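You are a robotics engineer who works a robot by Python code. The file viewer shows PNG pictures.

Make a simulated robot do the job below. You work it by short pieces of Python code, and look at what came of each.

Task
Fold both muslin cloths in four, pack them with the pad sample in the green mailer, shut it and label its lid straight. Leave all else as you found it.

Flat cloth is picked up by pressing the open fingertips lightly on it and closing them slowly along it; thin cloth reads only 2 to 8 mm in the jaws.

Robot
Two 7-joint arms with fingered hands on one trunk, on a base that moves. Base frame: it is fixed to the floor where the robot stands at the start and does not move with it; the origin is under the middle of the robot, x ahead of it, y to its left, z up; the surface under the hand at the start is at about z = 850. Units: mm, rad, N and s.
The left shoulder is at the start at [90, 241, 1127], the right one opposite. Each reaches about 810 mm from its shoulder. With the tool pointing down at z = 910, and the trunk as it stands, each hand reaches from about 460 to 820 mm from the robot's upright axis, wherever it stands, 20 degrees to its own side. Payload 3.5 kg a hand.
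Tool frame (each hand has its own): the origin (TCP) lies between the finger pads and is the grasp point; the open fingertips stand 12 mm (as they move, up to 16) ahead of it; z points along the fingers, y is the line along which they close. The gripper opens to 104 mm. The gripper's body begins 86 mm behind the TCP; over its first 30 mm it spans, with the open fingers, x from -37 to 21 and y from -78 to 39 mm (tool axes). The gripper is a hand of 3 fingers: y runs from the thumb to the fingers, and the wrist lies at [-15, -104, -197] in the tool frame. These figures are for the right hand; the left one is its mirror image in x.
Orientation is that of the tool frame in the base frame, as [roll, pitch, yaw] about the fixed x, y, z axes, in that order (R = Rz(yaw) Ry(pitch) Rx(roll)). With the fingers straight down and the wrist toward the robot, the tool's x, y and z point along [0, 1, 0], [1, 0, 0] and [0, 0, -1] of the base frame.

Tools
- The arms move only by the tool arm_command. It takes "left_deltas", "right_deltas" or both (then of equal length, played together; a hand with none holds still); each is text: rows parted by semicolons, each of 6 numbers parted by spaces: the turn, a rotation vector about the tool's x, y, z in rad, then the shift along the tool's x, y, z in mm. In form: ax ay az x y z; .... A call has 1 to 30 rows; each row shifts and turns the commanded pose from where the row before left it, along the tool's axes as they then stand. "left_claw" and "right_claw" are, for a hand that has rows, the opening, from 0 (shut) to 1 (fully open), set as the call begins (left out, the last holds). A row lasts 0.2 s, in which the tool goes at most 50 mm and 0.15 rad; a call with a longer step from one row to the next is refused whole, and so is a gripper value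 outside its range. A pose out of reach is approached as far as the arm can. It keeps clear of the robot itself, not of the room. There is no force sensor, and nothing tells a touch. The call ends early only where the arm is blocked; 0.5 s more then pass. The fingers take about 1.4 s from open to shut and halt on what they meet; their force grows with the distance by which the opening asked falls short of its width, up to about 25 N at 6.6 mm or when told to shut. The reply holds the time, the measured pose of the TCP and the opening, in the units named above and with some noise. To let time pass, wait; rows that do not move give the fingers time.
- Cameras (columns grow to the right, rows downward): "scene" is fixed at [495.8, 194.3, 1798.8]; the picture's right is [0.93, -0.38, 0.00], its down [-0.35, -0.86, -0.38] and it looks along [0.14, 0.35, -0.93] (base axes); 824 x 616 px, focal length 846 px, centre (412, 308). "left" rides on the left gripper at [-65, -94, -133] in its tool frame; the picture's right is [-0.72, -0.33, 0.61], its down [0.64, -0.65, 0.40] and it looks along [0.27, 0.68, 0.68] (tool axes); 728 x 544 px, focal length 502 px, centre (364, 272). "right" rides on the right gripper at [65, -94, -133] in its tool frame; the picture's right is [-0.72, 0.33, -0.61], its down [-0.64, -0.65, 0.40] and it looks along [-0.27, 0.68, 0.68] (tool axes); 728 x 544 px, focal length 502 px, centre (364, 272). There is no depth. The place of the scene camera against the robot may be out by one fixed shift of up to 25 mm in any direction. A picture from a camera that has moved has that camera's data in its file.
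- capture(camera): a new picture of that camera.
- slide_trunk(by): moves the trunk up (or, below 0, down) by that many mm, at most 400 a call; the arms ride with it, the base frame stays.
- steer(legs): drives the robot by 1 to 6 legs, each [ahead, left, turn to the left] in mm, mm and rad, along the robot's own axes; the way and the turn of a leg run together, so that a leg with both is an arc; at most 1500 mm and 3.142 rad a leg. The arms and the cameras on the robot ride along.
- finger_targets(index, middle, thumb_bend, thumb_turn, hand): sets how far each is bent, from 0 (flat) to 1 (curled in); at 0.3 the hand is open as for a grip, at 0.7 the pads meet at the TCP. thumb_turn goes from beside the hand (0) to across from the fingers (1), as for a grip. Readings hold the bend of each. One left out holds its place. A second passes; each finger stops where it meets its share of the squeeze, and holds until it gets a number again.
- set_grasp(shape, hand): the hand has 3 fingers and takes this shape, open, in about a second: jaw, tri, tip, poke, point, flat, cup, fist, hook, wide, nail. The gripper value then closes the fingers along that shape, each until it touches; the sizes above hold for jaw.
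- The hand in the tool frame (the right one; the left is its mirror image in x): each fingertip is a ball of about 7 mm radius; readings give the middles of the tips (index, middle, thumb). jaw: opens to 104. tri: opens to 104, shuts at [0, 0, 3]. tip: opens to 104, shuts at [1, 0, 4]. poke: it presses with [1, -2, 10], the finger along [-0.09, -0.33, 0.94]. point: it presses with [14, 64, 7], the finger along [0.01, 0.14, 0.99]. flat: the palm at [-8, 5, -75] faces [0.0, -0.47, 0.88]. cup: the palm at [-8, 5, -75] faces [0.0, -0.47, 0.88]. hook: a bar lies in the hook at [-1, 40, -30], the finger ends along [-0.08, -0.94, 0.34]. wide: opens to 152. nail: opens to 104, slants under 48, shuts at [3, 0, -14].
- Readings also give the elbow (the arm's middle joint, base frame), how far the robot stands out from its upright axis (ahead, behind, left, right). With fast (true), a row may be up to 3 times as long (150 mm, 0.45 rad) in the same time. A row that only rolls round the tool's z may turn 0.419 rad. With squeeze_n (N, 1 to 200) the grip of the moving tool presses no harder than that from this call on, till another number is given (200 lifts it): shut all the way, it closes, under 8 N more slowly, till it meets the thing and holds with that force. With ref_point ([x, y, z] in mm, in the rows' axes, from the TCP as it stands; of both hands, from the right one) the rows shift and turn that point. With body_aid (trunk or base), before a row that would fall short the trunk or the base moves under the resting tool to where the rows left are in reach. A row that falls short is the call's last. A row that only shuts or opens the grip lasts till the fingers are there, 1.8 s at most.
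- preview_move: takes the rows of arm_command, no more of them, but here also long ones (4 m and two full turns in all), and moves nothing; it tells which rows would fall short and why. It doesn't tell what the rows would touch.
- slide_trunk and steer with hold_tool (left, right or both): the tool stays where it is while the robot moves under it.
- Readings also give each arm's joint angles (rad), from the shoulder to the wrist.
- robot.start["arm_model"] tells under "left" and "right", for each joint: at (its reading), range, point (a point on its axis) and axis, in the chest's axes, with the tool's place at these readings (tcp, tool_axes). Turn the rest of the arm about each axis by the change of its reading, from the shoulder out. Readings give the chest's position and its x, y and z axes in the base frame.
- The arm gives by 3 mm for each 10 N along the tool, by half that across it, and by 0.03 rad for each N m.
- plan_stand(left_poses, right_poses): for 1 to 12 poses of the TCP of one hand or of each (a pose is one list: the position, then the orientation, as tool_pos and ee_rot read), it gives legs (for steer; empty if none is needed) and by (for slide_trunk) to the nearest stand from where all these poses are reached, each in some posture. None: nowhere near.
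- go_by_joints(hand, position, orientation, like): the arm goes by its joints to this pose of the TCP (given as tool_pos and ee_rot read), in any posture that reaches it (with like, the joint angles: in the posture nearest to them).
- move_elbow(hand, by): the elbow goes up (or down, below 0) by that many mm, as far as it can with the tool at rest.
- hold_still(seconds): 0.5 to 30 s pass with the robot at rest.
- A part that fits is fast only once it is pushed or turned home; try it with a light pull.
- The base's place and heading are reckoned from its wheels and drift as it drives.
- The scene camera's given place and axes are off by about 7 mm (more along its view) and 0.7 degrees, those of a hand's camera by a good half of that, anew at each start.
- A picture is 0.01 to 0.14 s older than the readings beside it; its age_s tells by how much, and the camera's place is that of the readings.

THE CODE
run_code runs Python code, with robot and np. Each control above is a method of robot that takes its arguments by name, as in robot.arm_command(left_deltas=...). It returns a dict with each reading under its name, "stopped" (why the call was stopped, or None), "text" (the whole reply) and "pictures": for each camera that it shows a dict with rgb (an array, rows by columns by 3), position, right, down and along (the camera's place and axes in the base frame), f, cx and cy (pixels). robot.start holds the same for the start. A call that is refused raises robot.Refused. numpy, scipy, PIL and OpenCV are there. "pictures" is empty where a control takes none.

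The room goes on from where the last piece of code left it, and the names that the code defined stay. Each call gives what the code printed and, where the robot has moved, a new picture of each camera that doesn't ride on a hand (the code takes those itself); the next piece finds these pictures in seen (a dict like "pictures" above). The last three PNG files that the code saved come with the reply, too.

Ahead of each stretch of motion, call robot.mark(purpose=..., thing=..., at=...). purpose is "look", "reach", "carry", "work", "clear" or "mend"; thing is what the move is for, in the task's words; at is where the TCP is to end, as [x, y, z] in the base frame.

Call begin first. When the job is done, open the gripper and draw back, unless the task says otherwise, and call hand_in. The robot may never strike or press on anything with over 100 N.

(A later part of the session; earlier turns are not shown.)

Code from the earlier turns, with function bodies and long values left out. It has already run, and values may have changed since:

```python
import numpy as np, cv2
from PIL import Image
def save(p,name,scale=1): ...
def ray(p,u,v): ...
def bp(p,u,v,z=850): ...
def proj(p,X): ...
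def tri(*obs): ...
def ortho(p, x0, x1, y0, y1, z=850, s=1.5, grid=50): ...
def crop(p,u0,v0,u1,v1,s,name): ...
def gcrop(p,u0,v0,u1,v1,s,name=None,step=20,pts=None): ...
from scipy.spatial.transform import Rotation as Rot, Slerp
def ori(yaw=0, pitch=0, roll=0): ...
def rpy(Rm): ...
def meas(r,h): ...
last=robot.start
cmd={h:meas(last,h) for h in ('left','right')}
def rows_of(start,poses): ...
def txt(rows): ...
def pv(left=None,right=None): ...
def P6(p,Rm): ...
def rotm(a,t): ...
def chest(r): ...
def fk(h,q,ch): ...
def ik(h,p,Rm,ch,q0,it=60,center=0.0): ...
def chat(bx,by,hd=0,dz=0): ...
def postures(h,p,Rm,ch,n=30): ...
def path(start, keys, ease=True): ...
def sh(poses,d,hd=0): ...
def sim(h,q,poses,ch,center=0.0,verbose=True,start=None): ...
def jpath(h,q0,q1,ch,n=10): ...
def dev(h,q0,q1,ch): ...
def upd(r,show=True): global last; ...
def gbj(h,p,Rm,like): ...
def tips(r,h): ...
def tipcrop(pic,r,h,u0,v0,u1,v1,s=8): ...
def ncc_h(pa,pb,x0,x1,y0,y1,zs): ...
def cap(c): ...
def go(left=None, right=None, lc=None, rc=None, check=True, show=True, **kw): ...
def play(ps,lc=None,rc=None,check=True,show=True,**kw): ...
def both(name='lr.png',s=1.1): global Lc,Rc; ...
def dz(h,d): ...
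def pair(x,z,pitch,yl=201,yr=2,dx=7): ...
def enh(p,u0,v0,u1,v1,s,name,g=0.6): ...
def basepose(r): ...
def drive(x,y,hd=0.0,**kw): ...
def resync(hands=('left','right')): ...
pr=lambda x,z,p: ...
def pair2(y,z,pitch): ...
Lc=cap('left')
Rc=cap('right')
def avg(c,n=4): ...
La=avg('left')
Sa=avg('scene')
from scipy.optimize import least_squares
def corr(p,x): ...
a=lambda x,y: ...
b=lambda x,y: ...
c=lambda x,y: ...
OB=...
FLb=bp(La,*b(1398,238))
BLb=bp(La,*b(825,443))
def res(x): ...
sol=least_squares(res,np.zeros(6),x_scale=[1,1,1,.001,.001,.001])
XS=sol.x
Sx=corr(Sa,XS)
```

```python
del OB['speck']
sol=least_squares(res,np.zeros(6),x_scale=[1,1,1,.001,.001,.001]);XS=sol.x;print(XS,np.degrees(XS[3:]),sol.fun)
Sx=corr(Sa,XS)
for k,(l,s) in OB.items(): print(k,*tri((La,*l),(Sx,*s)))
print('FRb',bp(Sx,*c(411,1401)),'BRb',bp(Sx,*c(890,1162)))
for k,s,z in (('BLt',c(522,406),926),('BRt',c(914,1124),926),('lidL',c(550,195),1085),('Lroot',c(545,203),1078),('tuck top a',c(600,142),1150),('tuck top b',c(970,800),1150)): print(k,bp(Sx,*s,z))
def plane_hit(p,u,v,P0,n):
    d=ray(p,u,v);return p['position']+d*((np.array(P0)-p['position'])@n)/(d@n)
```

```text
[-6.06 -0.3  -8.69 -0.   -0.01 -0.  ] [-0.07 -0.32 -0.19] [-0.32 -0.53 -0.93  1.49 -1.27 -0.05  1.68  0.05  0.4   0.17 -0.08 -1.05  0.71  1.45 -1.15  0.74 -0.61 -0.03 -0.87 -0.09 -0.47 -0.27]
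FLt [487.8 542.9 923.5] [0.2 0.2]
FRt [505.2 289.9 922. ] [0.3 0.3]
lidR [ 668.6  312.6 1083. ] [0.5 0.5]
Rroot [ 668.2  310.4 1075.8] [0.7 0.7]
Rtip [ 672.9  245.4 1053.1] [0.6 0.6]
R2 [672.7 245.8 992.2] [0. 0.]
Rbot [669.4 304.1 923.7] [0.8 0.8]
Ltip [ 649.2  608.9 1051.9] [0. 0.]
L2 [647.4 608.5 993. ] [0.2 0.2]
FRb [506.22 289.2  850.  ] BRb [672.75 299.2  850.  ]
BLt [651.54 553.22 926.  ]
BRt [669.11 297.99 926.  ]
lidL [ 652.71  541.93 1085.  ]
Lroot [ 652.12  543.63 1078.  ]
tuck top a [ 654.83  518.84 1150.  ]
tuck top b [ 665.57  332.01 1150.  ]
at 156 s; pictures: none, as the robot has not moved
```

```python
PSI=np.radians(4.1);EU=np.array([np.cos(PSI),np.sin(PSI),0]);EV=np.array([-np.sin(PSI),np.cos(PSI),0]);EZ=np.array([0,0,1.])
LID0=np.array([660.5,427,0]);HW=116
def Rbox(): return np.c_[EU,EV,EZ]
def flap_pose(h,th,zt=1040,l=47,lean=22,gapT=0,gapF=0,yawoff=None,S=32.5):
    s=-1 if h=='right' else 1   # side of the box
    t=np.radians(th);rr=9.5+3.5*max(0,np.cos(t))+gapT
    a_=l*np.cos(t)+rr*np.sin(t);b_=l*np.sin(t)-rr*np.cos(t)
    T=LID0+EV*s*(HW+a_)-EU*b_+EZ*zt
    thumb=np.array([0,-S,3.]);mid=np.array([11*s,S-1,4.])
    def Rm(yo): return Rbox()@Rot.from_euler('y',-lean,degrees=True).as_matrix()@ori(-s*(90-yo))
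    if yawoff is None:
        yo=np.linspace(-45,60,421);bb=np.array([-(T+Rm(y)@(mid-thumb)-LID0)@EU for y in yo]);yawoff=yo[np.argmin(np.abs(bb-9.5-gapF))]
    Q=Rm(yawoff);return T-Q@thumb,Q,yawoff
for th in (0,15,30,45,60,75,90): 
    p,Q,yo=flap_pose('right',th);print(th,p,yo,Q[:,2],'mid',p+Q@[-11,31.5,4],'wrist',p+Q@[-15,-104,-197])
print(flap_pose('right',0,gapT=6,gapF=6))
def seq(h):
    out=[flap_pose(h,0,1085,gapT=6,gapF=6)[:2],flap_pose(h,0,1042,gapT=6,gapF=6)[:2]]
    for th in (0,15,30,45,60): out.append(flap_pose(h,th)[:2])
    for th in (80,100,115,130): out.append(flap_pose(h,th,yawoff=22)[:2])
    return out
ch=chest(last)
sim('right',last['right_joint angles'],[((575,420,1000),ori(4)),((560,330,1080),ori(60,8,-8))]+seq('right'),ch)
print();sim('left',last['left_joint angles'],seq('left'),ch)
```

```text
0 [ 666.1   291.62 1036.33] -32.0 [ 0.37  0.03 -0.93] mid [ 658.46  323.69 1029.86] wrist [ 660.96  210.79 1244.4 ]
15 [ 659.21  292.47 1038.72] -19.5 [ 0.37  0.03 -0.93] mid [ 658.18  325.84 1034.95] wrist [ 637.43  197.64 1239.67]
30 [ 652.45  295.38 1041.3 ] -7.0 [ 0.37  0.03 -0.93] mid [ 658.16  328.48 1040.24] wrist [ 611.58  190.79 1234.28]
45 [ 645.99  300.34 1043.74] 4.5 [ 0.37  0.03 -0.93] mid [ 657.73  331.8  1045.06] wrist [ 586.16  190.92 1228.94]
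60 [ 640.6   307.42 1045.93] 15.0 [ 0.37  0.03 -0.93] mid [ 657.48  336.28 1049.26] wrist [ 562.95  197.25 1223.93]
75 [ 636.39  316.64 1047.59] 23.25 [ 0.37  0.03 -0.93] mid [ 656.98  342.78 1052.32] wrist [ 544.82  208.34 1220.03]
90 [ 633.65  327.96 1048.54] 28.25 [ 0.37  0.03 -0.93] mid [ 656.28  352.18 1054.05] wrist [ 533.8   221.83 1217.71]
(array([ 667.09,  287.09, 1034.17]), array([[-0.6 , -0.7 ,  0.37],
       [-0.75,  0.66,  0.03],
       [-0.26, -0.26, -0.93]]), np.float64(-45.0))
   [ 575  420 1000] [ 1.94  0.3  -1.57  1.73  1.12 -1.47  1.38] e=0.000 elbow [ 405.  126. 1184.] wrist [ 472.  398. 1197.]
   [ 560  330 1080] [ 1.94  0.78 -1.36  1.85  1.63 -1.07  0.02] e=0.000 elbow [ 343.   -4. 1178.] wrist [ 486.  222. 1261.]
   [ 667.  287. 1079.] [ 2.02  0.07 -1.35  0.29  1.89 -1.88 -2.15] e=0.062 elbow [ 398.  236. 1221.] wrist [ 668.  236. 1296.]
   [ 667.  287. 1036.] [ 1.92  0.17 -1.35  0.49  1.89 -1.79 -2.09] e=0.000 elbow [ 410.  166. 1185.] wrist [ 676.  224. 1251.]
   [ 666.  292. 1036.] [ 1.88  0.31 -1.31  0.76  1.92 -1.63 -1.78] e=0.000 elbow [ 406.  122. 1172.] wrist [ 661.  210. 1245.]
   [ 659.  292. 1039.] [ 1.84  0.45 -1.29  1.01  1.93 -1.47 -1.5 ] e=0.000 elbow [ 395.   82. 1160.] wrist [ 638.  197. 1240.]
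   [ 652.  295. 1041.] [ 1.81  0.56 -1.28  1.21  1.9  -1.3  -1.23] e=0.000 elbow [ 383.   52. 1152.] wrist [ 612.  190. 1235.]
   [ 646.  300. 1044.] [ 1.8   0.64 -1.3   1.39  1.83 -1.16 -0.97] e=0.000 elbow [ 371.   30. 1148.] wrist [ 586.  190. 1229.]
   [ 641.  307. 1046.] [ 1.81  0.69 -1.33  1.52  1.72 -1.03 -0.69] e=0.000 elbow [ 362.   17. 1149.] wrist [ 563.  197. 1224.]
   [ 634.  321. 1047.] [ 1.82  0.71 -1.36  1.62  1.61 -0.96 -0.45] e=0.000 elbow [ 359.   13. 1151.] wrist [ 544.  212. 1221.]
   [ 629.  337. 1047.] [ 1.83  0.68 -1.37  1.64  1.57 -0.95 -0.39] e=0.000 elbow [ 364.   20. 1154.] wrist [ 539.  228. 1221.]
   [ 629.  350. 1047.] [ 1.84  0.65 -1.38  1.63  1.56 -0.95 -0.36] e=0.001 elbow [ 369.   29. 1155.] wrist [ 540.  241. 1221.]
   [ 633.  362. 1047.] [ 1.84  0.61 -1.39  1.61  1.54 -0.95 -0.35] e=0.001 elbow [ 375.   38. 1156.] wrist [ 543.  253. 1221.]

   [ 647.  566. 1079.] [ 1.98  0.29 -1.36  0.76  1.95 -1.73 -1.77] e=0.000 elbow [ 401.  728. 1202.] wrist [ 647.  630. 1294.]
   [ 647.  566. 1036.] [ 1.9   0.34 -1.38  0.89  1.94 -1.65 -1.75] e=0.000 elbow [ 402.  745. 1178.] wrist [ 647.  630. 1251.]
   [ 647.  562. 1036.] [ 1.88  0.44 -1.36  1.05  1.93 -1.49 -1.51] e=0.000 elbow [ 395.  773. 1169.] wrist [ 630.  641. 1245.]
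   [ 640.  560. 1039.] [ 1.86  0.55 -1.35  1.25  1.9  -1.34 -1.25] e=0.000 elbow [ 383.  803. 1163.] wrist [ 605.  651. 1240.]
   [ 634.  556. 1041.] [ 1.85  0.64 -1.36  1.42  1.83 -1.18 -0.97] e=0.000 elbow [ 370.  826. 1160.] wrist [ 578.  654. 1235.]
   [ 628.  550. 1044.] [ 1.86  0.7  -1.39  1.57  1.72 -1.05 -0.68] e=0.000 elbow [ 360.  841. 1160.] wrist [ 553.  650. 1229.]
   [ 624.  543. 1046.] [ 1.88  0.73 -1.43  1.68  1.57 -0.97 -0.37] e=0.000 elbow [ 354.  849. 1164.] wrist [ 531.  641. 1224.]
   [ 619.  528. 1047.] [ 1.9   0.72 -1.46  1.76  1.43 -0.94 -0.11] e=0.000 elbow [ 355.  847. 1167.] wrist [ 515.  624. 1221.]
   [ 617.  511. 1047.] [ 1.9   0.68 -1.46  1.76  1.4  -0.94 -0.06] e=0.000 elbow [ 362.  837. 1170.] wrist [ 512.  606. 1221.]
   [ 619.  499. 1047.] [ 1.91  0.64 -1.47  1.74  1.39 -0.94 -0.04] e=0.001 elbow [ 368.  827. 1171.] wrist [ 514.  594. 1221.]
   [ 624.  487. 1047.] [ 1.91  0.6  -1.47  1.7   1.38 -0.94 -0.03] e=0.001 elbow [ 374.  817. 1172.] wrist [ 520.  583. 1221.]
at 156 s; pictures: none, as the robot has not moved
```

```python
S1=45
for g in (0,4): print(flap_pose('right',0,gapT=g,gapF=g,S=S1,lean=24)[::2])
for th in (15,30,45,60,70): print(th,flap_pose('right',th,S=S1,lean=24)[::2])
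def entry(h):
    p,Q,yo=flap_pose(h,0,1040,gapT=4,gapF=4,S=S1,lean=24)
    return p,Q
def appr(h):
    p,Q=entry(h);return [(p-EU*32+EZ*52,Q),(p-EU*4+EZ*36,Q),(p,Q)]
aR=[((575,420,985),ori(4)),((555,330,1075),ori(60,8,-8))]+appr('right');aL=appr('left')
sim('right',last['right_joint angles'],aR,ch);sim('left',last['left_joint angles'],aL,ch)
pv([cmd['left']]*2+aL,aR);
```

```text
(array([ 664.76,  305.34, 1035.52]), np.float64(-23.25))
(array([ 665.05,  303.27, 1033.8 ]), np.float64(-29.25))
15 (array([ 658.13,  305.4 , 1038.24]), np.float64(-14.25))
30 (array([ 651.36,  307.88, 1041.07]), np.float64(-5.25))
45 (array([ 645.15,  312.82, 1043.86]), np.float64(3.5))
60 (array([ 639.45,  320.19, 1046.15]), np.float64(10.75))
70 (array([ 636.55,  326.37, 1047.48]), np.float64(15.0))
   [575 420 985] [ 1.92  0.3  -1.59  1.74  1.09 -1.45  1.4 ] e=0.000 elbow [ 406.  126. 1176.] wrist [ 472.  398. 1182.]
   [ 555  330 1075] [ 1.95  0.79 -1.39  1.88  1.62 -1.05  0.04] e=0.000 elbow [ 340.   -7. 1179.] wrist [ 481.  222. 1256.]
   [ 633.  301. 1086.] [ 1.94  0.44 -1.3   1.05  1.97 -1.58 -1.55] e=0.000 elbow [ 392.   86. 1189.] wrist [ 618.  216. 1292.]
   [ 661.  303. 1070.] [ 1.93  0.34 -1.31  0.84  1.95 -1.59 -1.68] e=0.000 elbow [ 402.  114. 1186.] wrist [ 646.  218. 1276.]
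   [ 665.  303. 1034.] [ 1.86  0.36 -1.33  0.89  1.93 -1.53 -1.69] e=0.000 elbow [ 403.  108. 1167.] wrist [ 650.  218. 1240.]
   [ 615.  548. 1086.] [ 1.95  0.51 -1.33  1.26  1.94 -1.47 -1.31] e=0.000 elbow [ 383.  792. 1191.] wrist [ 588.  630. 1292.]
   [ 643.  550. 1070.] [ 1.93  0.44 -1.34  1.1   1.93 -1.47 -1.41] e=0.000 elbow [ 392.  773. 1185.] wrist [ 616.  632. 1276.]
   [ 647.  550. 1034.] [ 1.87  0.46 -1.36  1.14  1.9  -1.41 -1.43] e=0.000 elbow [ 393.  779. 1166.] wrist [ 620.  632. 1240.]
every row is in reach
left fingertips at the last pose, as now bent (base frame): [[642.0, 550.0, 1027.0], [656.0, 545.0, 1034.0], [649.0, 554.0, 1033.0]]
right fingertips at the last pose, as now bent (base frame): [[642.0, 332.0, 1021.0], [655.0, 342.0, 1027.0], [686.0, 270.0, 1040.0]]
at 156 s; pictures: scene
```

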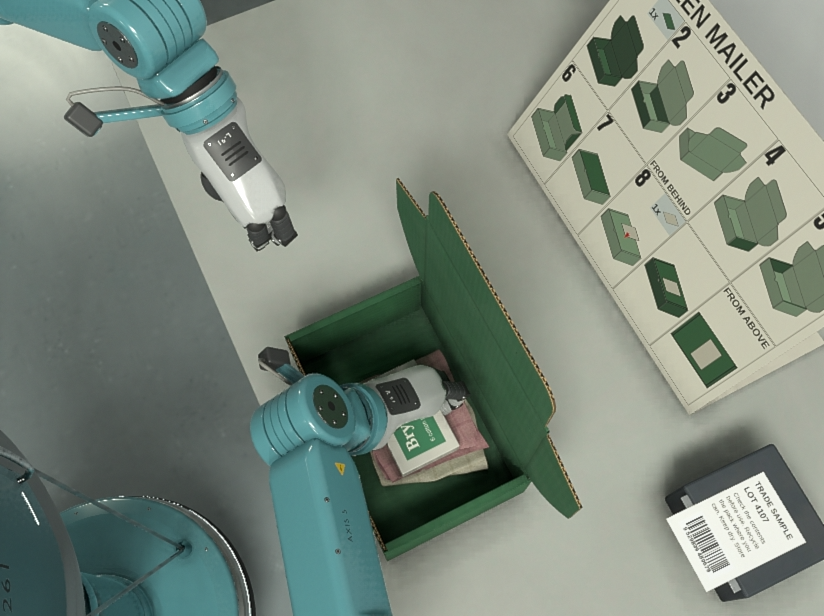

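```python
robot.mark(purpose='carry',thing='pad sample',at=[579,424,881])
r=go(None,[(2,*dz('right',-5))],show=False)
robot.mark(purpose='clear',thing='pad sample',at=[570,415,975])
r=go(None,[(2,*cmd['right']),(8,(570,415,975),ori(6))],rc=.76,show=False)
robot.mark(purpose='reach',thing='green mailer side flaps',at=[float(v) for v in appr('right')[0][0]])
kR=[(8,(555,335,1060),ori(58,8,-8)),(19,*appr('right')[0])]
kL=[(4,*cmd['left']),(19,*appr('left')[0])]
r=go(kL,kR,lc=.72,rc=.72)
for h in ('left','right'): print(r[h+'_fingertips'],tips(r,h))
both();Sc=cap('scene');gcrop(Sc,270,100,640,600,3,'a.png')
```

```text
t 163.2 stopped None base [23.6, 429.0, 0.003] chest [91.9, 428.1, 1136.9]
left [ 613.9  547.4 1086.1] err [-1.5 -0.4  0.3] rot err [-0.1  0.2 -0.1] w 73.7 q [ 1.93  0.5  -1.3   1.26  1.92 -1.49 -1.3 ] elb [385.4, 793.2, 1187.4]
right [ 632.7  299.4 1087.3] err [-0.4 -1.6  1.5] rot err [-0.2  0.  -0.2] w 76.2 q [ 1.93  0.43 -1.27  1.05  1.95 -1.59 -1.55] elb [391.3, 89.0, 1187.7]
[[-5.4, 44.8, 4.4], [10.9, 43.9, 3.8], [0.6, -45.2, 3.0]] [[ 593.94  509.45 1071.37]
 [ 607.58  503.22 1077.83]
 [ 633.01  587.98 1092.45]]
[[5.8, 43.9, 3.9], [-10.9, 45.5, 3.4], [-0.2, -45.3, 3.0]] [[ 607.69  333.18 1072.82]
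 [ 619.4   343.58 1078.84]
 [ 656.95  261.57 1093.78]]
at 163 s; pictures: scene, lr.png, a.png
```

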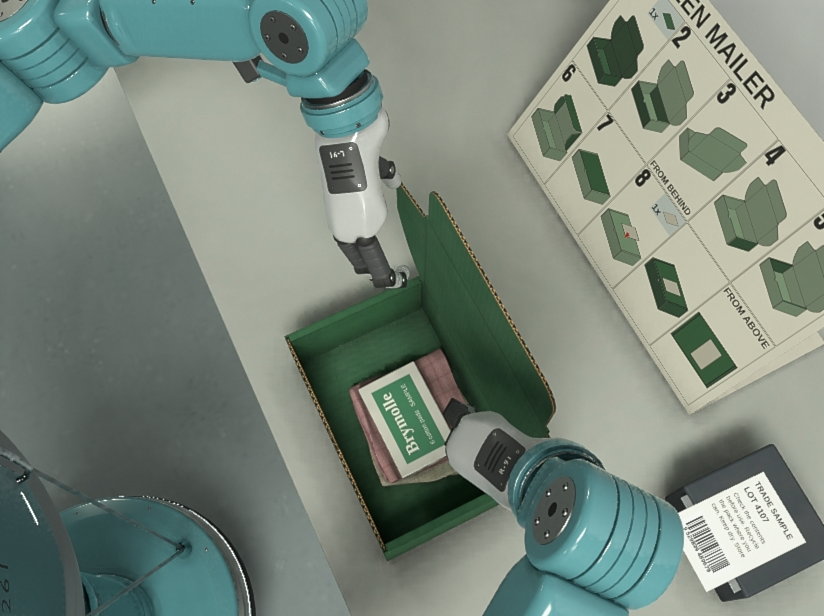

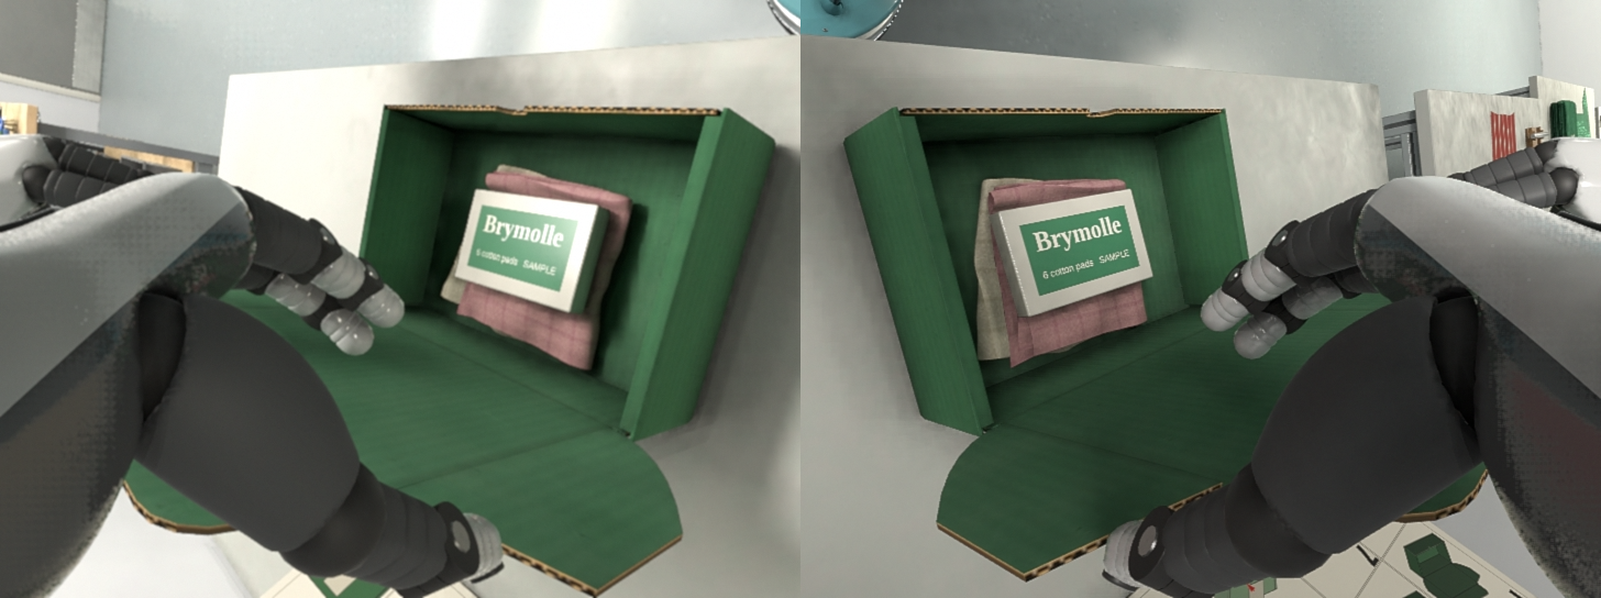

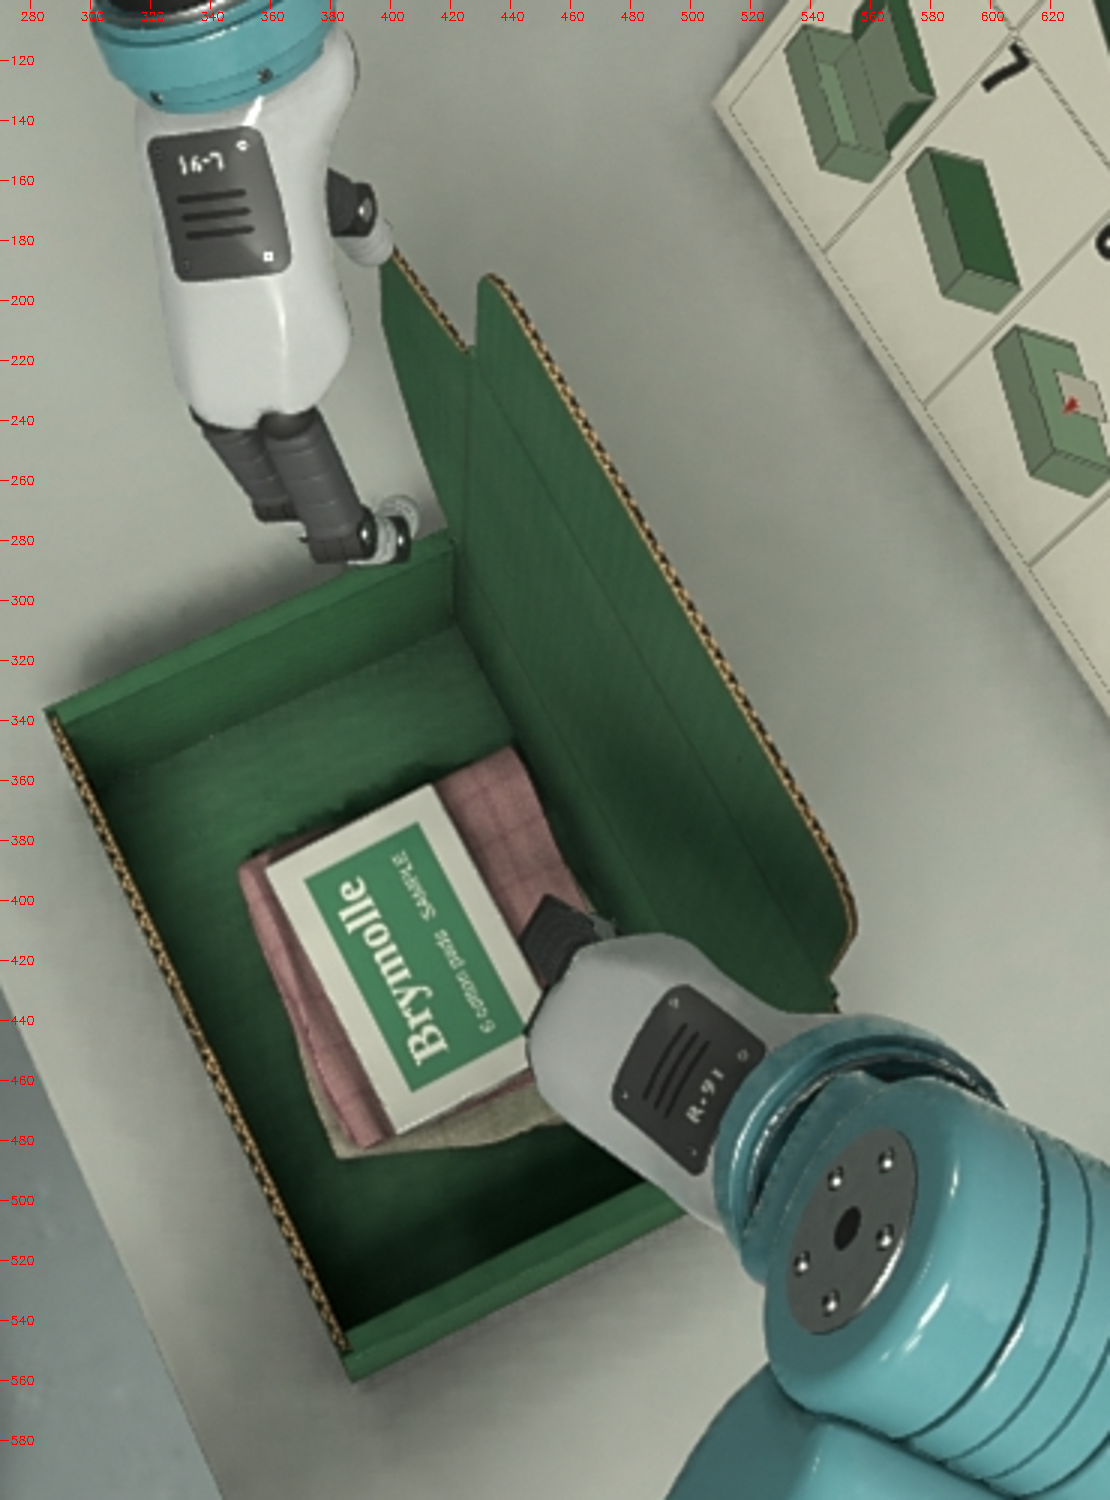

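```python
print('L tip',bp(Lc,598/1.1,596/1.1,1052.5),'L2',bp(Lc,682/1.1,539/1.1,992.5),'FL top',bp(Lc,735/1.1,109/1.1,923),'FLb',bp(Lc,775/1.1,141/1.1),'BLb',bp(Lc,693/1.1,420/1.1))
print('R tip',bp(Rc,228/1.1,580/1.1,1052.5),'R2',bp(Rc,137/1.1,523/1.1,992.5),'FR top',bp(Rc,93/1.1,108/1.1,923),'FRb',bp(Rc,44/1.1,141/1.1),'BRb',bp(Rc,122/1.1,417/1.1))
print('FL top LR',tri((Lc,735/1.1,109/1.1),(Rc,426/1.1,110/1.1)),'FR',tri((Lc,385/1.1,105/1.1),(Rc,93/1.1,108/1.1)))
Sx2=corr(Sc,XS);gcrop(Sx2,340,140,440,300,7,'a.png',pts=list(tips(last,'left'))+[[649,609,1052.5]])
```

```text
L tip [ 650.54  606.18 1052.5 ] L2 [650.55 605.86 992.5 ] FL top [487.13 544.38 923.  ] FLb [487.25 541.1  850.  ] BLb [651.26 553.46 850.  ]
R tip [ 672.41  253.88 1052.5 ] R2 [669.49 252.53 992.5 ] FR top [500.95 294.3  923.  ] FRb [501.07 293.98 850.  ] BRb [664.88 303.73 850.  ]
FL top LR (array([486.1, 544.5, 923.9]), array([1.2, 1.2])) FR (array([503.4, 292.4, 927.8]), array([1.2, 1.2]))
at 163 s; pictures: a.png
```

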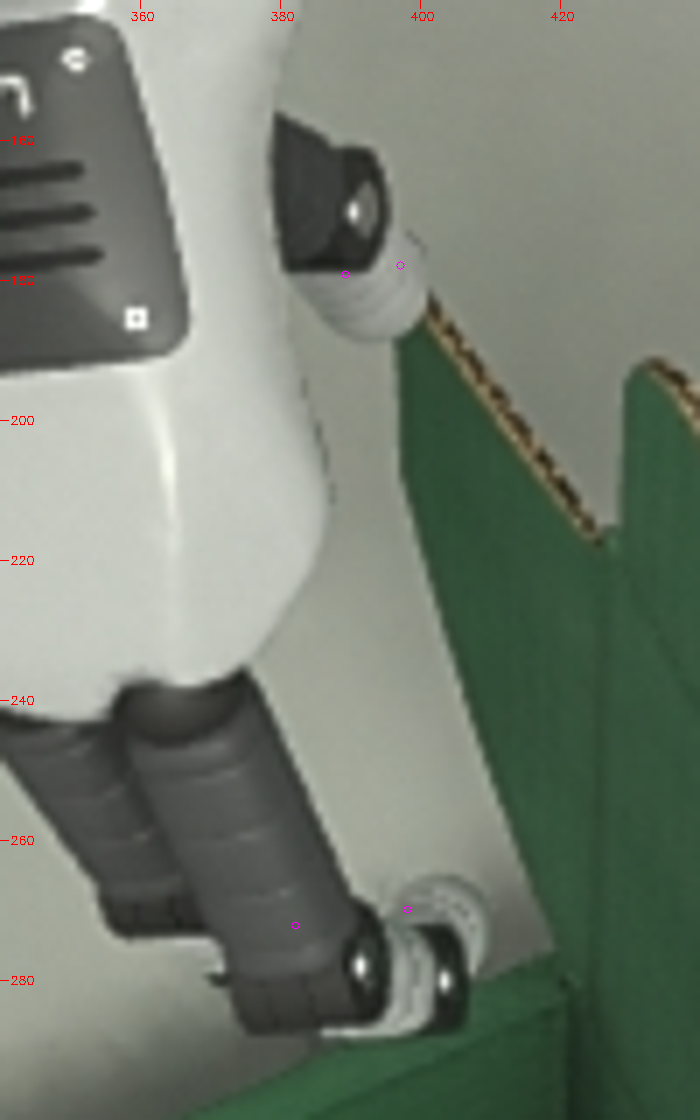

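```python
LID0=np.array([659.,429,0])
robot.mark(purpose='reach',thing='green mailer side flaps',at=[float(v) for v in entry('right')[0]])
K={h:[(4,*appr(h)[1]),(9,*appr(h)[2])] for h in ('left','right')}
r=go(K['left'],K['right'])
both();Sc=cap('scene');gcrop(Sc,270,100,640,600,3,'a.png')
```

```text
t 165.5 stopped None base [23.6, 429.0, 0.003] chest [92.6, 428.8, 1135.8]
left [ 644.9  551.6 1033.9] err [-1.  -0.5  0.1] rot err [ 0.   0.2 -0. ] w 74.3 q [ 1.86  0.47 -1.35  1.15  1.9  -1.42 -1.43] elb [390.2, 781.9, 1163.1]
right [ 663.7  304.8 1036. ] err [ 0.1 -0.5  2.2] rot err [-0.2  0.  -0.3] w 76.2 q [ 1.86  0.36 -1.32  0.91  1.92 -1.53 -1.67] elb [405.4, 109.3, 1166.0]
at 166 s; pictures: scene, lr.png, a.png
```

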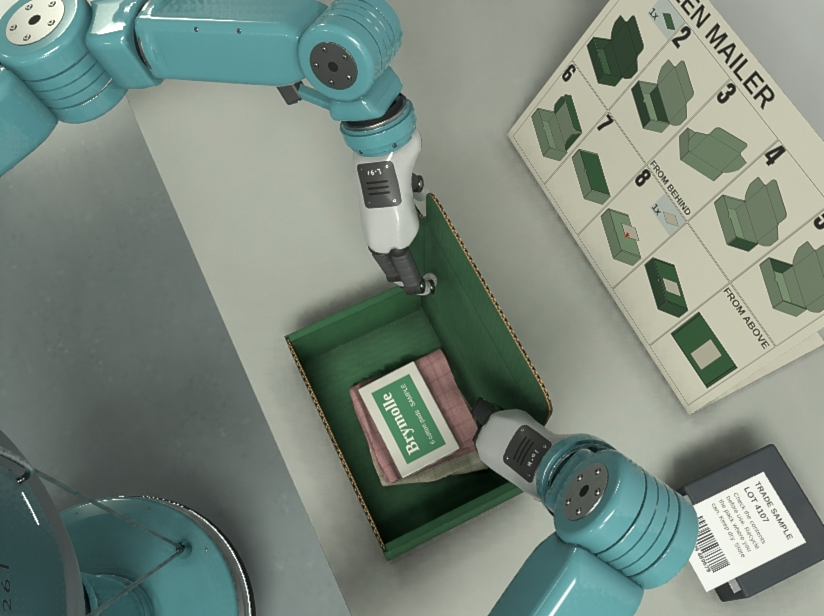

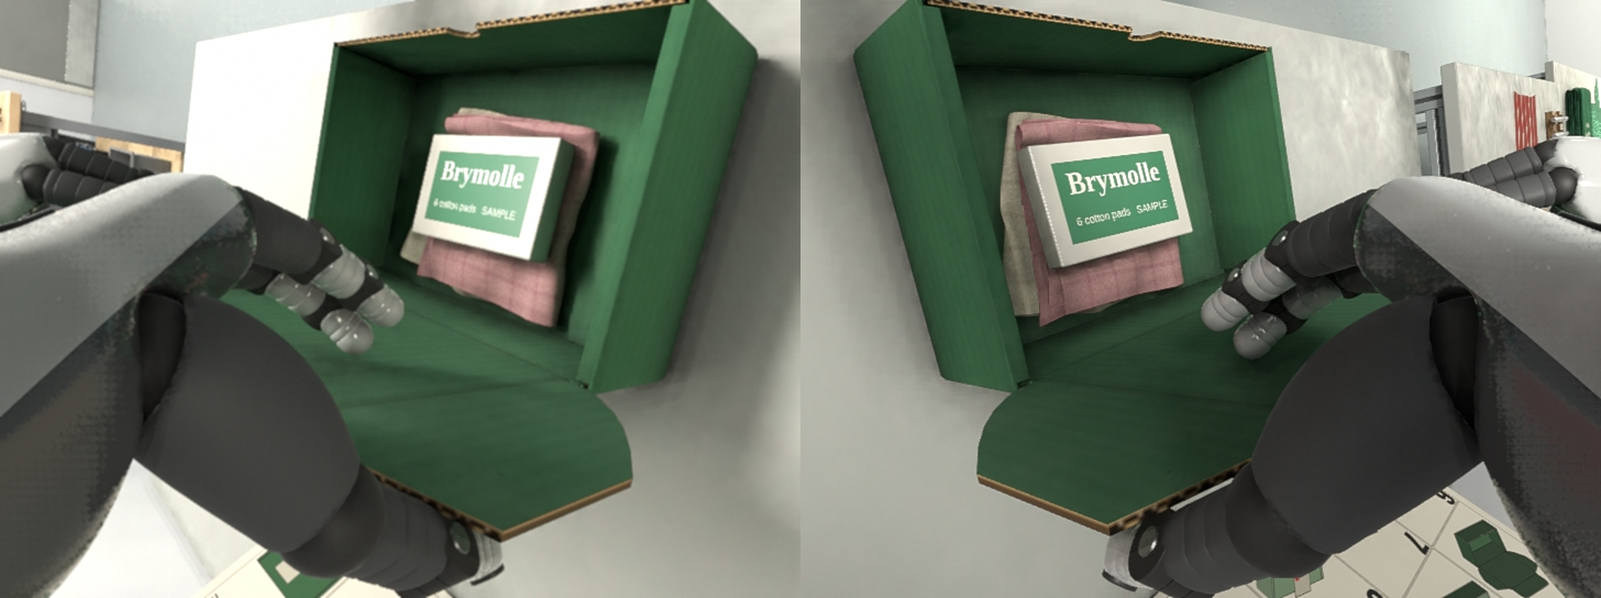

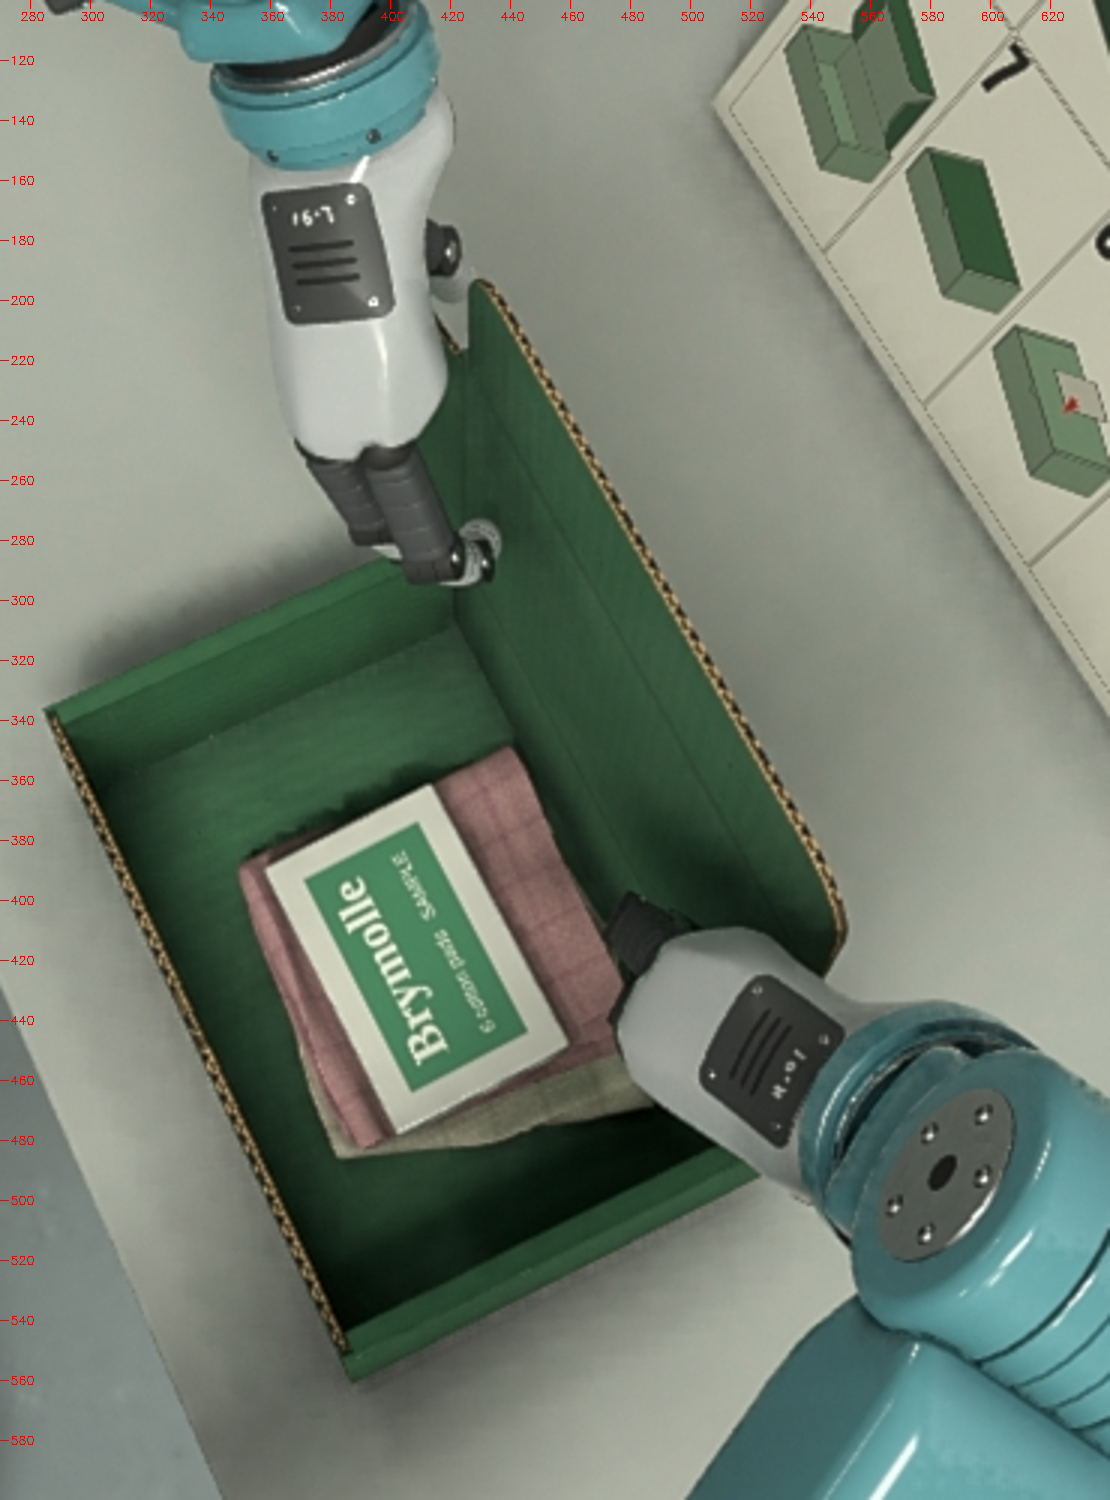

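```python
fp=lambda h,th,**k:flap_pose(h,th,S=S1,lean=24,**k)
robot.mark(purpose='work',thing='green mailer side flaps',at=[float(v) for v in fp('right',70)[0]])
K={h:[(2,*fp(h,3)[:2]),(5,*fp(h,18)[:2]),(8,*fp(h,36)[:2]),(11,*fp(h,54)[:2]),(14,*fp(h,70)[:2])] for h in ('left','right')}
r=go(K['left'],K['right'])
both();Sc=cap('scene');gcrop(Sc,270,100,640,600,3,'a.png')
```

```text
t 168.9 stopped None base [23.6, 429.0, 0.003] chest [94.2, 428.5, 1134.8]
left [ 620.1  526.5 1046.9] err [-0.8  1.3 -0.6] rot err [ 0.2  0.2 -0.3] w 68.2 q [ 1.87  0.7  -1.42  1.72  1.5  -0.96 -0.3 ] elb [362.8, 844.2, 1164.0]
right [ 634.3  327.3 1047. ] err [-0.7 -1.1 -0.5] rot err [ 0.  -0.1  0.2] w 75.9 q [ 1.85  0.69 -1.39  1.59  1.68 -0.96 -0.61] elb [363.3, 20.2, 1158.2]
at 169 s; pictures: scene, lr.png, a.png
```

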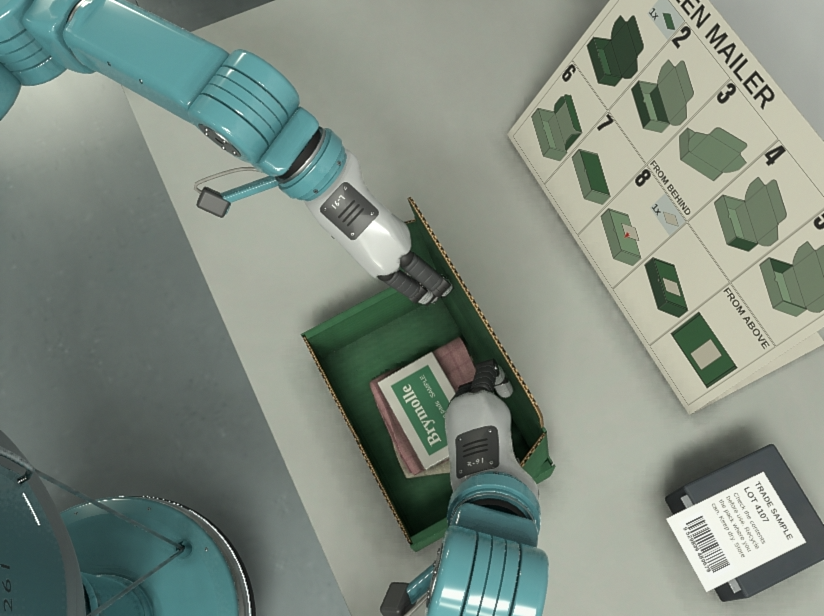

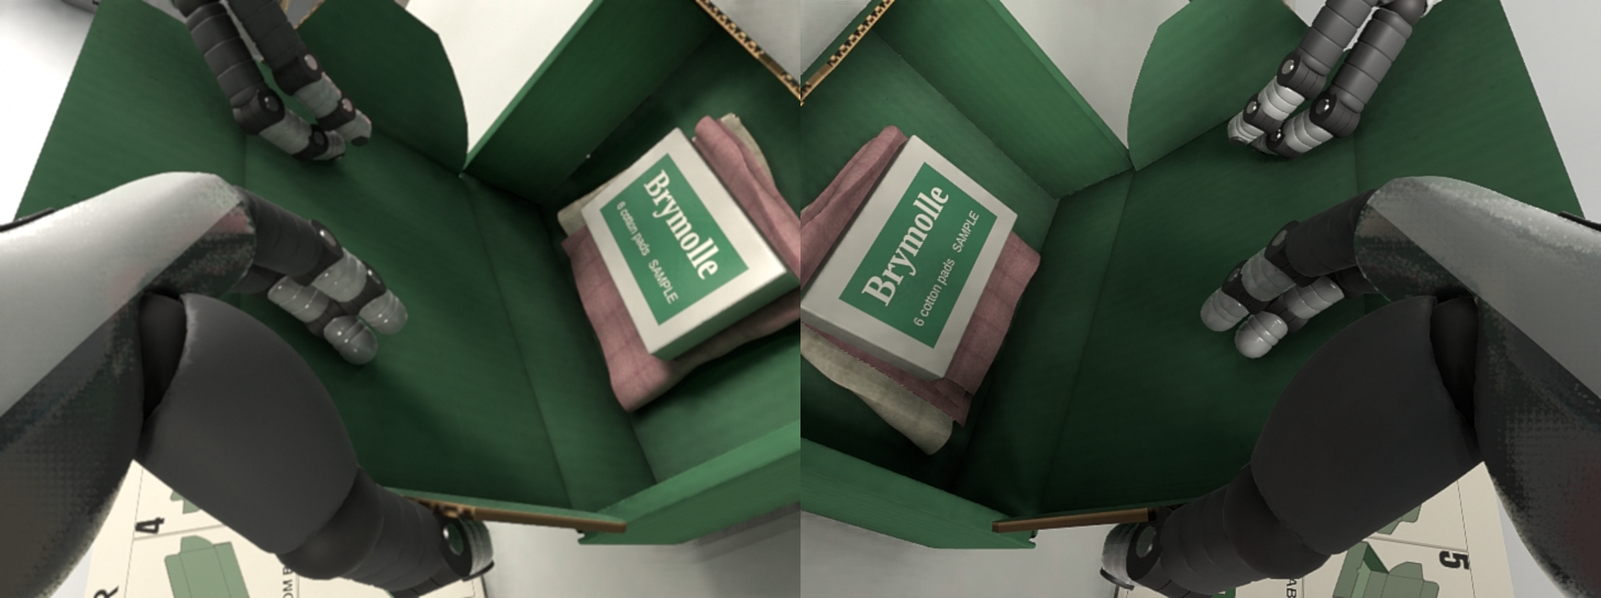

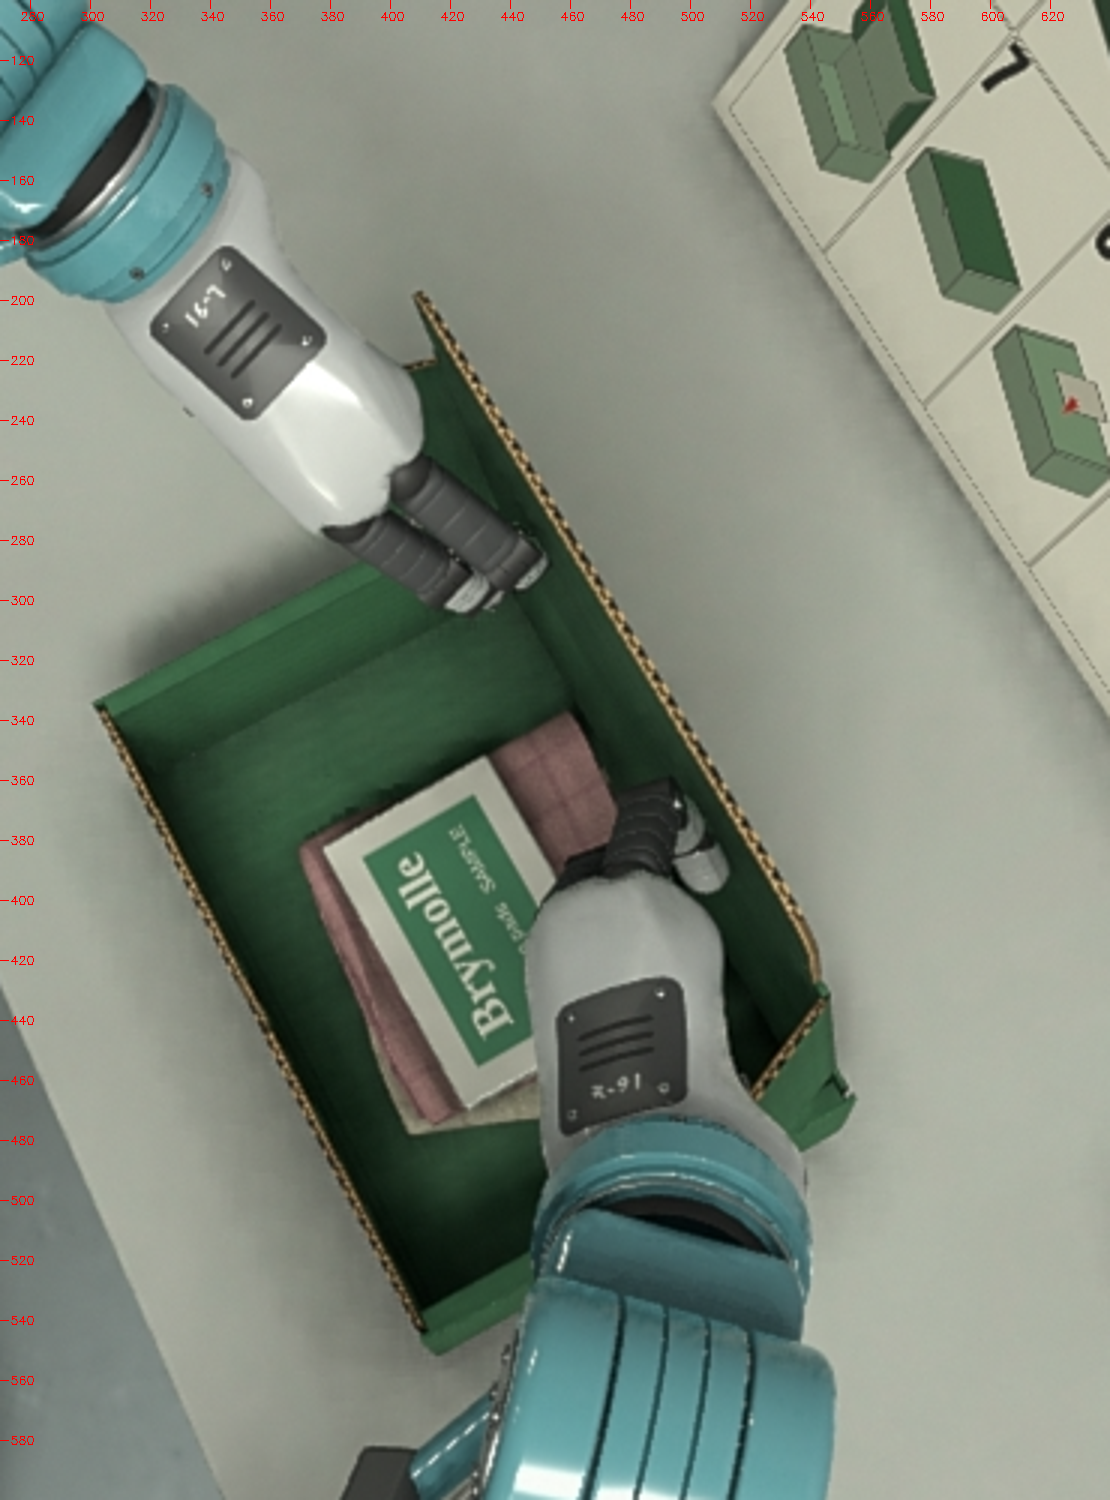

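```python
def model(B):
    # B: x,y (hinge centre), psi, phi (lid above level), thL, thR, thT  [deg]
    x,y,psi,phi,tl,tr,tt=B;psi,phi,tl,tr,tt=np.radians([psi,phi,tl,tr,tt])
    eu=np.array([np.cos(psi),np.sin(psi),0]);ev=np.array([-np.sin(psi),np.cos(psi),0]);O=np.array([x,y,923.])
    es=-eu*np.cos(phi)+EZ*np.sin(phi)       # along lid
    en=-eu*np.sin(phi)-EZ*np.cos(phi)       # inner normal of lid
    M=dict(O=O,eu=eu,ev=ev,es=es,en=en)
    for n,s,t in (('L',1,tl),('R',-1,tr)):
        M['F'+n+'t']=O-164.2*eu+127*s*ev;M['F'+n+'b']=M['F'+n+'t']-73*EZ
        M['B'+n+'t']=O+1*eu+127*s*ev;M['B'+n+'b']=M['B'+n+'t']-73*EZ
        M['h'+n]=O+116*s*ev;M['lid'+n]=M['h'+n]+160*es;M['root'+n]=M['h'+n]+153*es
        d=s*ev*np.cos(t)+en*np.sin(t);M['d'+n]=d
        M['tip'+n]=M['h'+n]+129.5*es+66*d;M['c2'+n]=M['h'+n]+69.5*es+66*d;M['c3'+n]=M['h'+n]+22*es+36*d
        dt=es*np.cos(tt)+en*np.sin(tt);M['dT']=dt
        M['t0'+n]=O+160*es+113*s*ev;M['t1'+n]=M['t0'+n]+45*dt;M['t2'+n]=O+160*es+92*s*ev+66*dt
    return M
EDG=[('FLt','FRt'),('FLb','FRb'),('hL','hR'),('lidL','lidR'),('t2L','t2R')]
for n in 'LR': EDG+=[('F'+n+'t','F'+n+'b'),('F'+n+'t','B'+n+'t'),('F'+n+'b','B'+n+'b'),('B'+n+'t','B'+n+'b'),('h'+n,'lid'+n),('root'+n,'tip'+n),('tip'+n,'c2'+n),('c2'+n,'c3'+n),('c3'+n,'h'+n),('t0'+n,'t1'+n),('t1'+n,'t2'+n)]
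def overlay(p,B,s=1.1,box=None):
    M=model(B);u0,v0,u1,v1=box or (0,0,p['rgb'].shape[1],p['rgb'].shape[0])
    im=gcrop(p,u0,v0,u1,v1,s,step=50 if s<2 else 20);im=(255*(im/255.)**.75).astype(np.uint8)
    for a_,b_ in EDG:
        X=np.linspace(M[a_],M[b_],12);ok=(X-p['position'])@p['along']>20;uv=(proj(p,X)-[u0,v0])*s
        for i in range(11):
            if ok[i] and ok[i+1]: cv2.line(im,tuple(int(v) for v in uv[i]),tuple(int(v) for v in uv[i+1]),(255,0,255),1,cv2.LINE_AA)
    return im
def fitbox(B0,obs,free=range(7)):
    free=list(free)
    def f(x):
        B=np.array(B0,float);B[free]=x;M=model(B);out=[]
        for p,name,u,v in obs:
            d=ray(p,u,v)
            if isinstance(name,tuple):
                e=M[name[1]]-M[name[0]];n=np.cross(e,d);out.append(n@(M[name[0]]-p['position'])/np.linalg.norm(n))
            else: out+=list(np.cross(M[name]-p['position'],d))
        return np.r_[out,(x-np.array(B0,float)[free])*.01]
    s=least_squares(f,np.array(B0,float)[free]);B=np.array(B0,float);B[free]=s.x;print('B',B.round(1),'rms',np.sqrt(np.mean(s.fun**2)).round(2));return B
def show(B,sbox=(270,140,640,600)):
    Image.fromarray(np.hstack([overlay(Lc,B),overlay(Rc,B)])).save('lr.png');Image.fromarray(overlay(Sx,B,2.6,sbox)).save('a.png')
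Sx=corr(Sc,XS)
s3=lambda n,x,y:(Sx,n,270+x/3,100+y/3);l1=lambda n,x,y:(Lc,n,x/1.1,y/1.1);r1=lambda n,x,y:(Rc,n,(x-800)/1.1,y/1.1)
B=fitbox([680,430,6,80,65,65,0],[s3('FLt',93,704),s3('FRt',421,1338),s3('FRb',436,1355),s3('BRt',857,1100),s3('lidR',828,990),s3(('t2L','t2R'),500,415),s3(('t2L','t2R'),760,835),l1('c2L',626,528),l1('c2R',439,35),l1('hR',465,176),r1('c2R',993,525),r1('c2L',1158,32),r1('hL',1132,168)])
show(B)
```

```text
B [681.2 430.2   6.2  83.5  62.2  71.2   9.9] rms 3.75
at 169 s; pictures: lr.png, a.png
```

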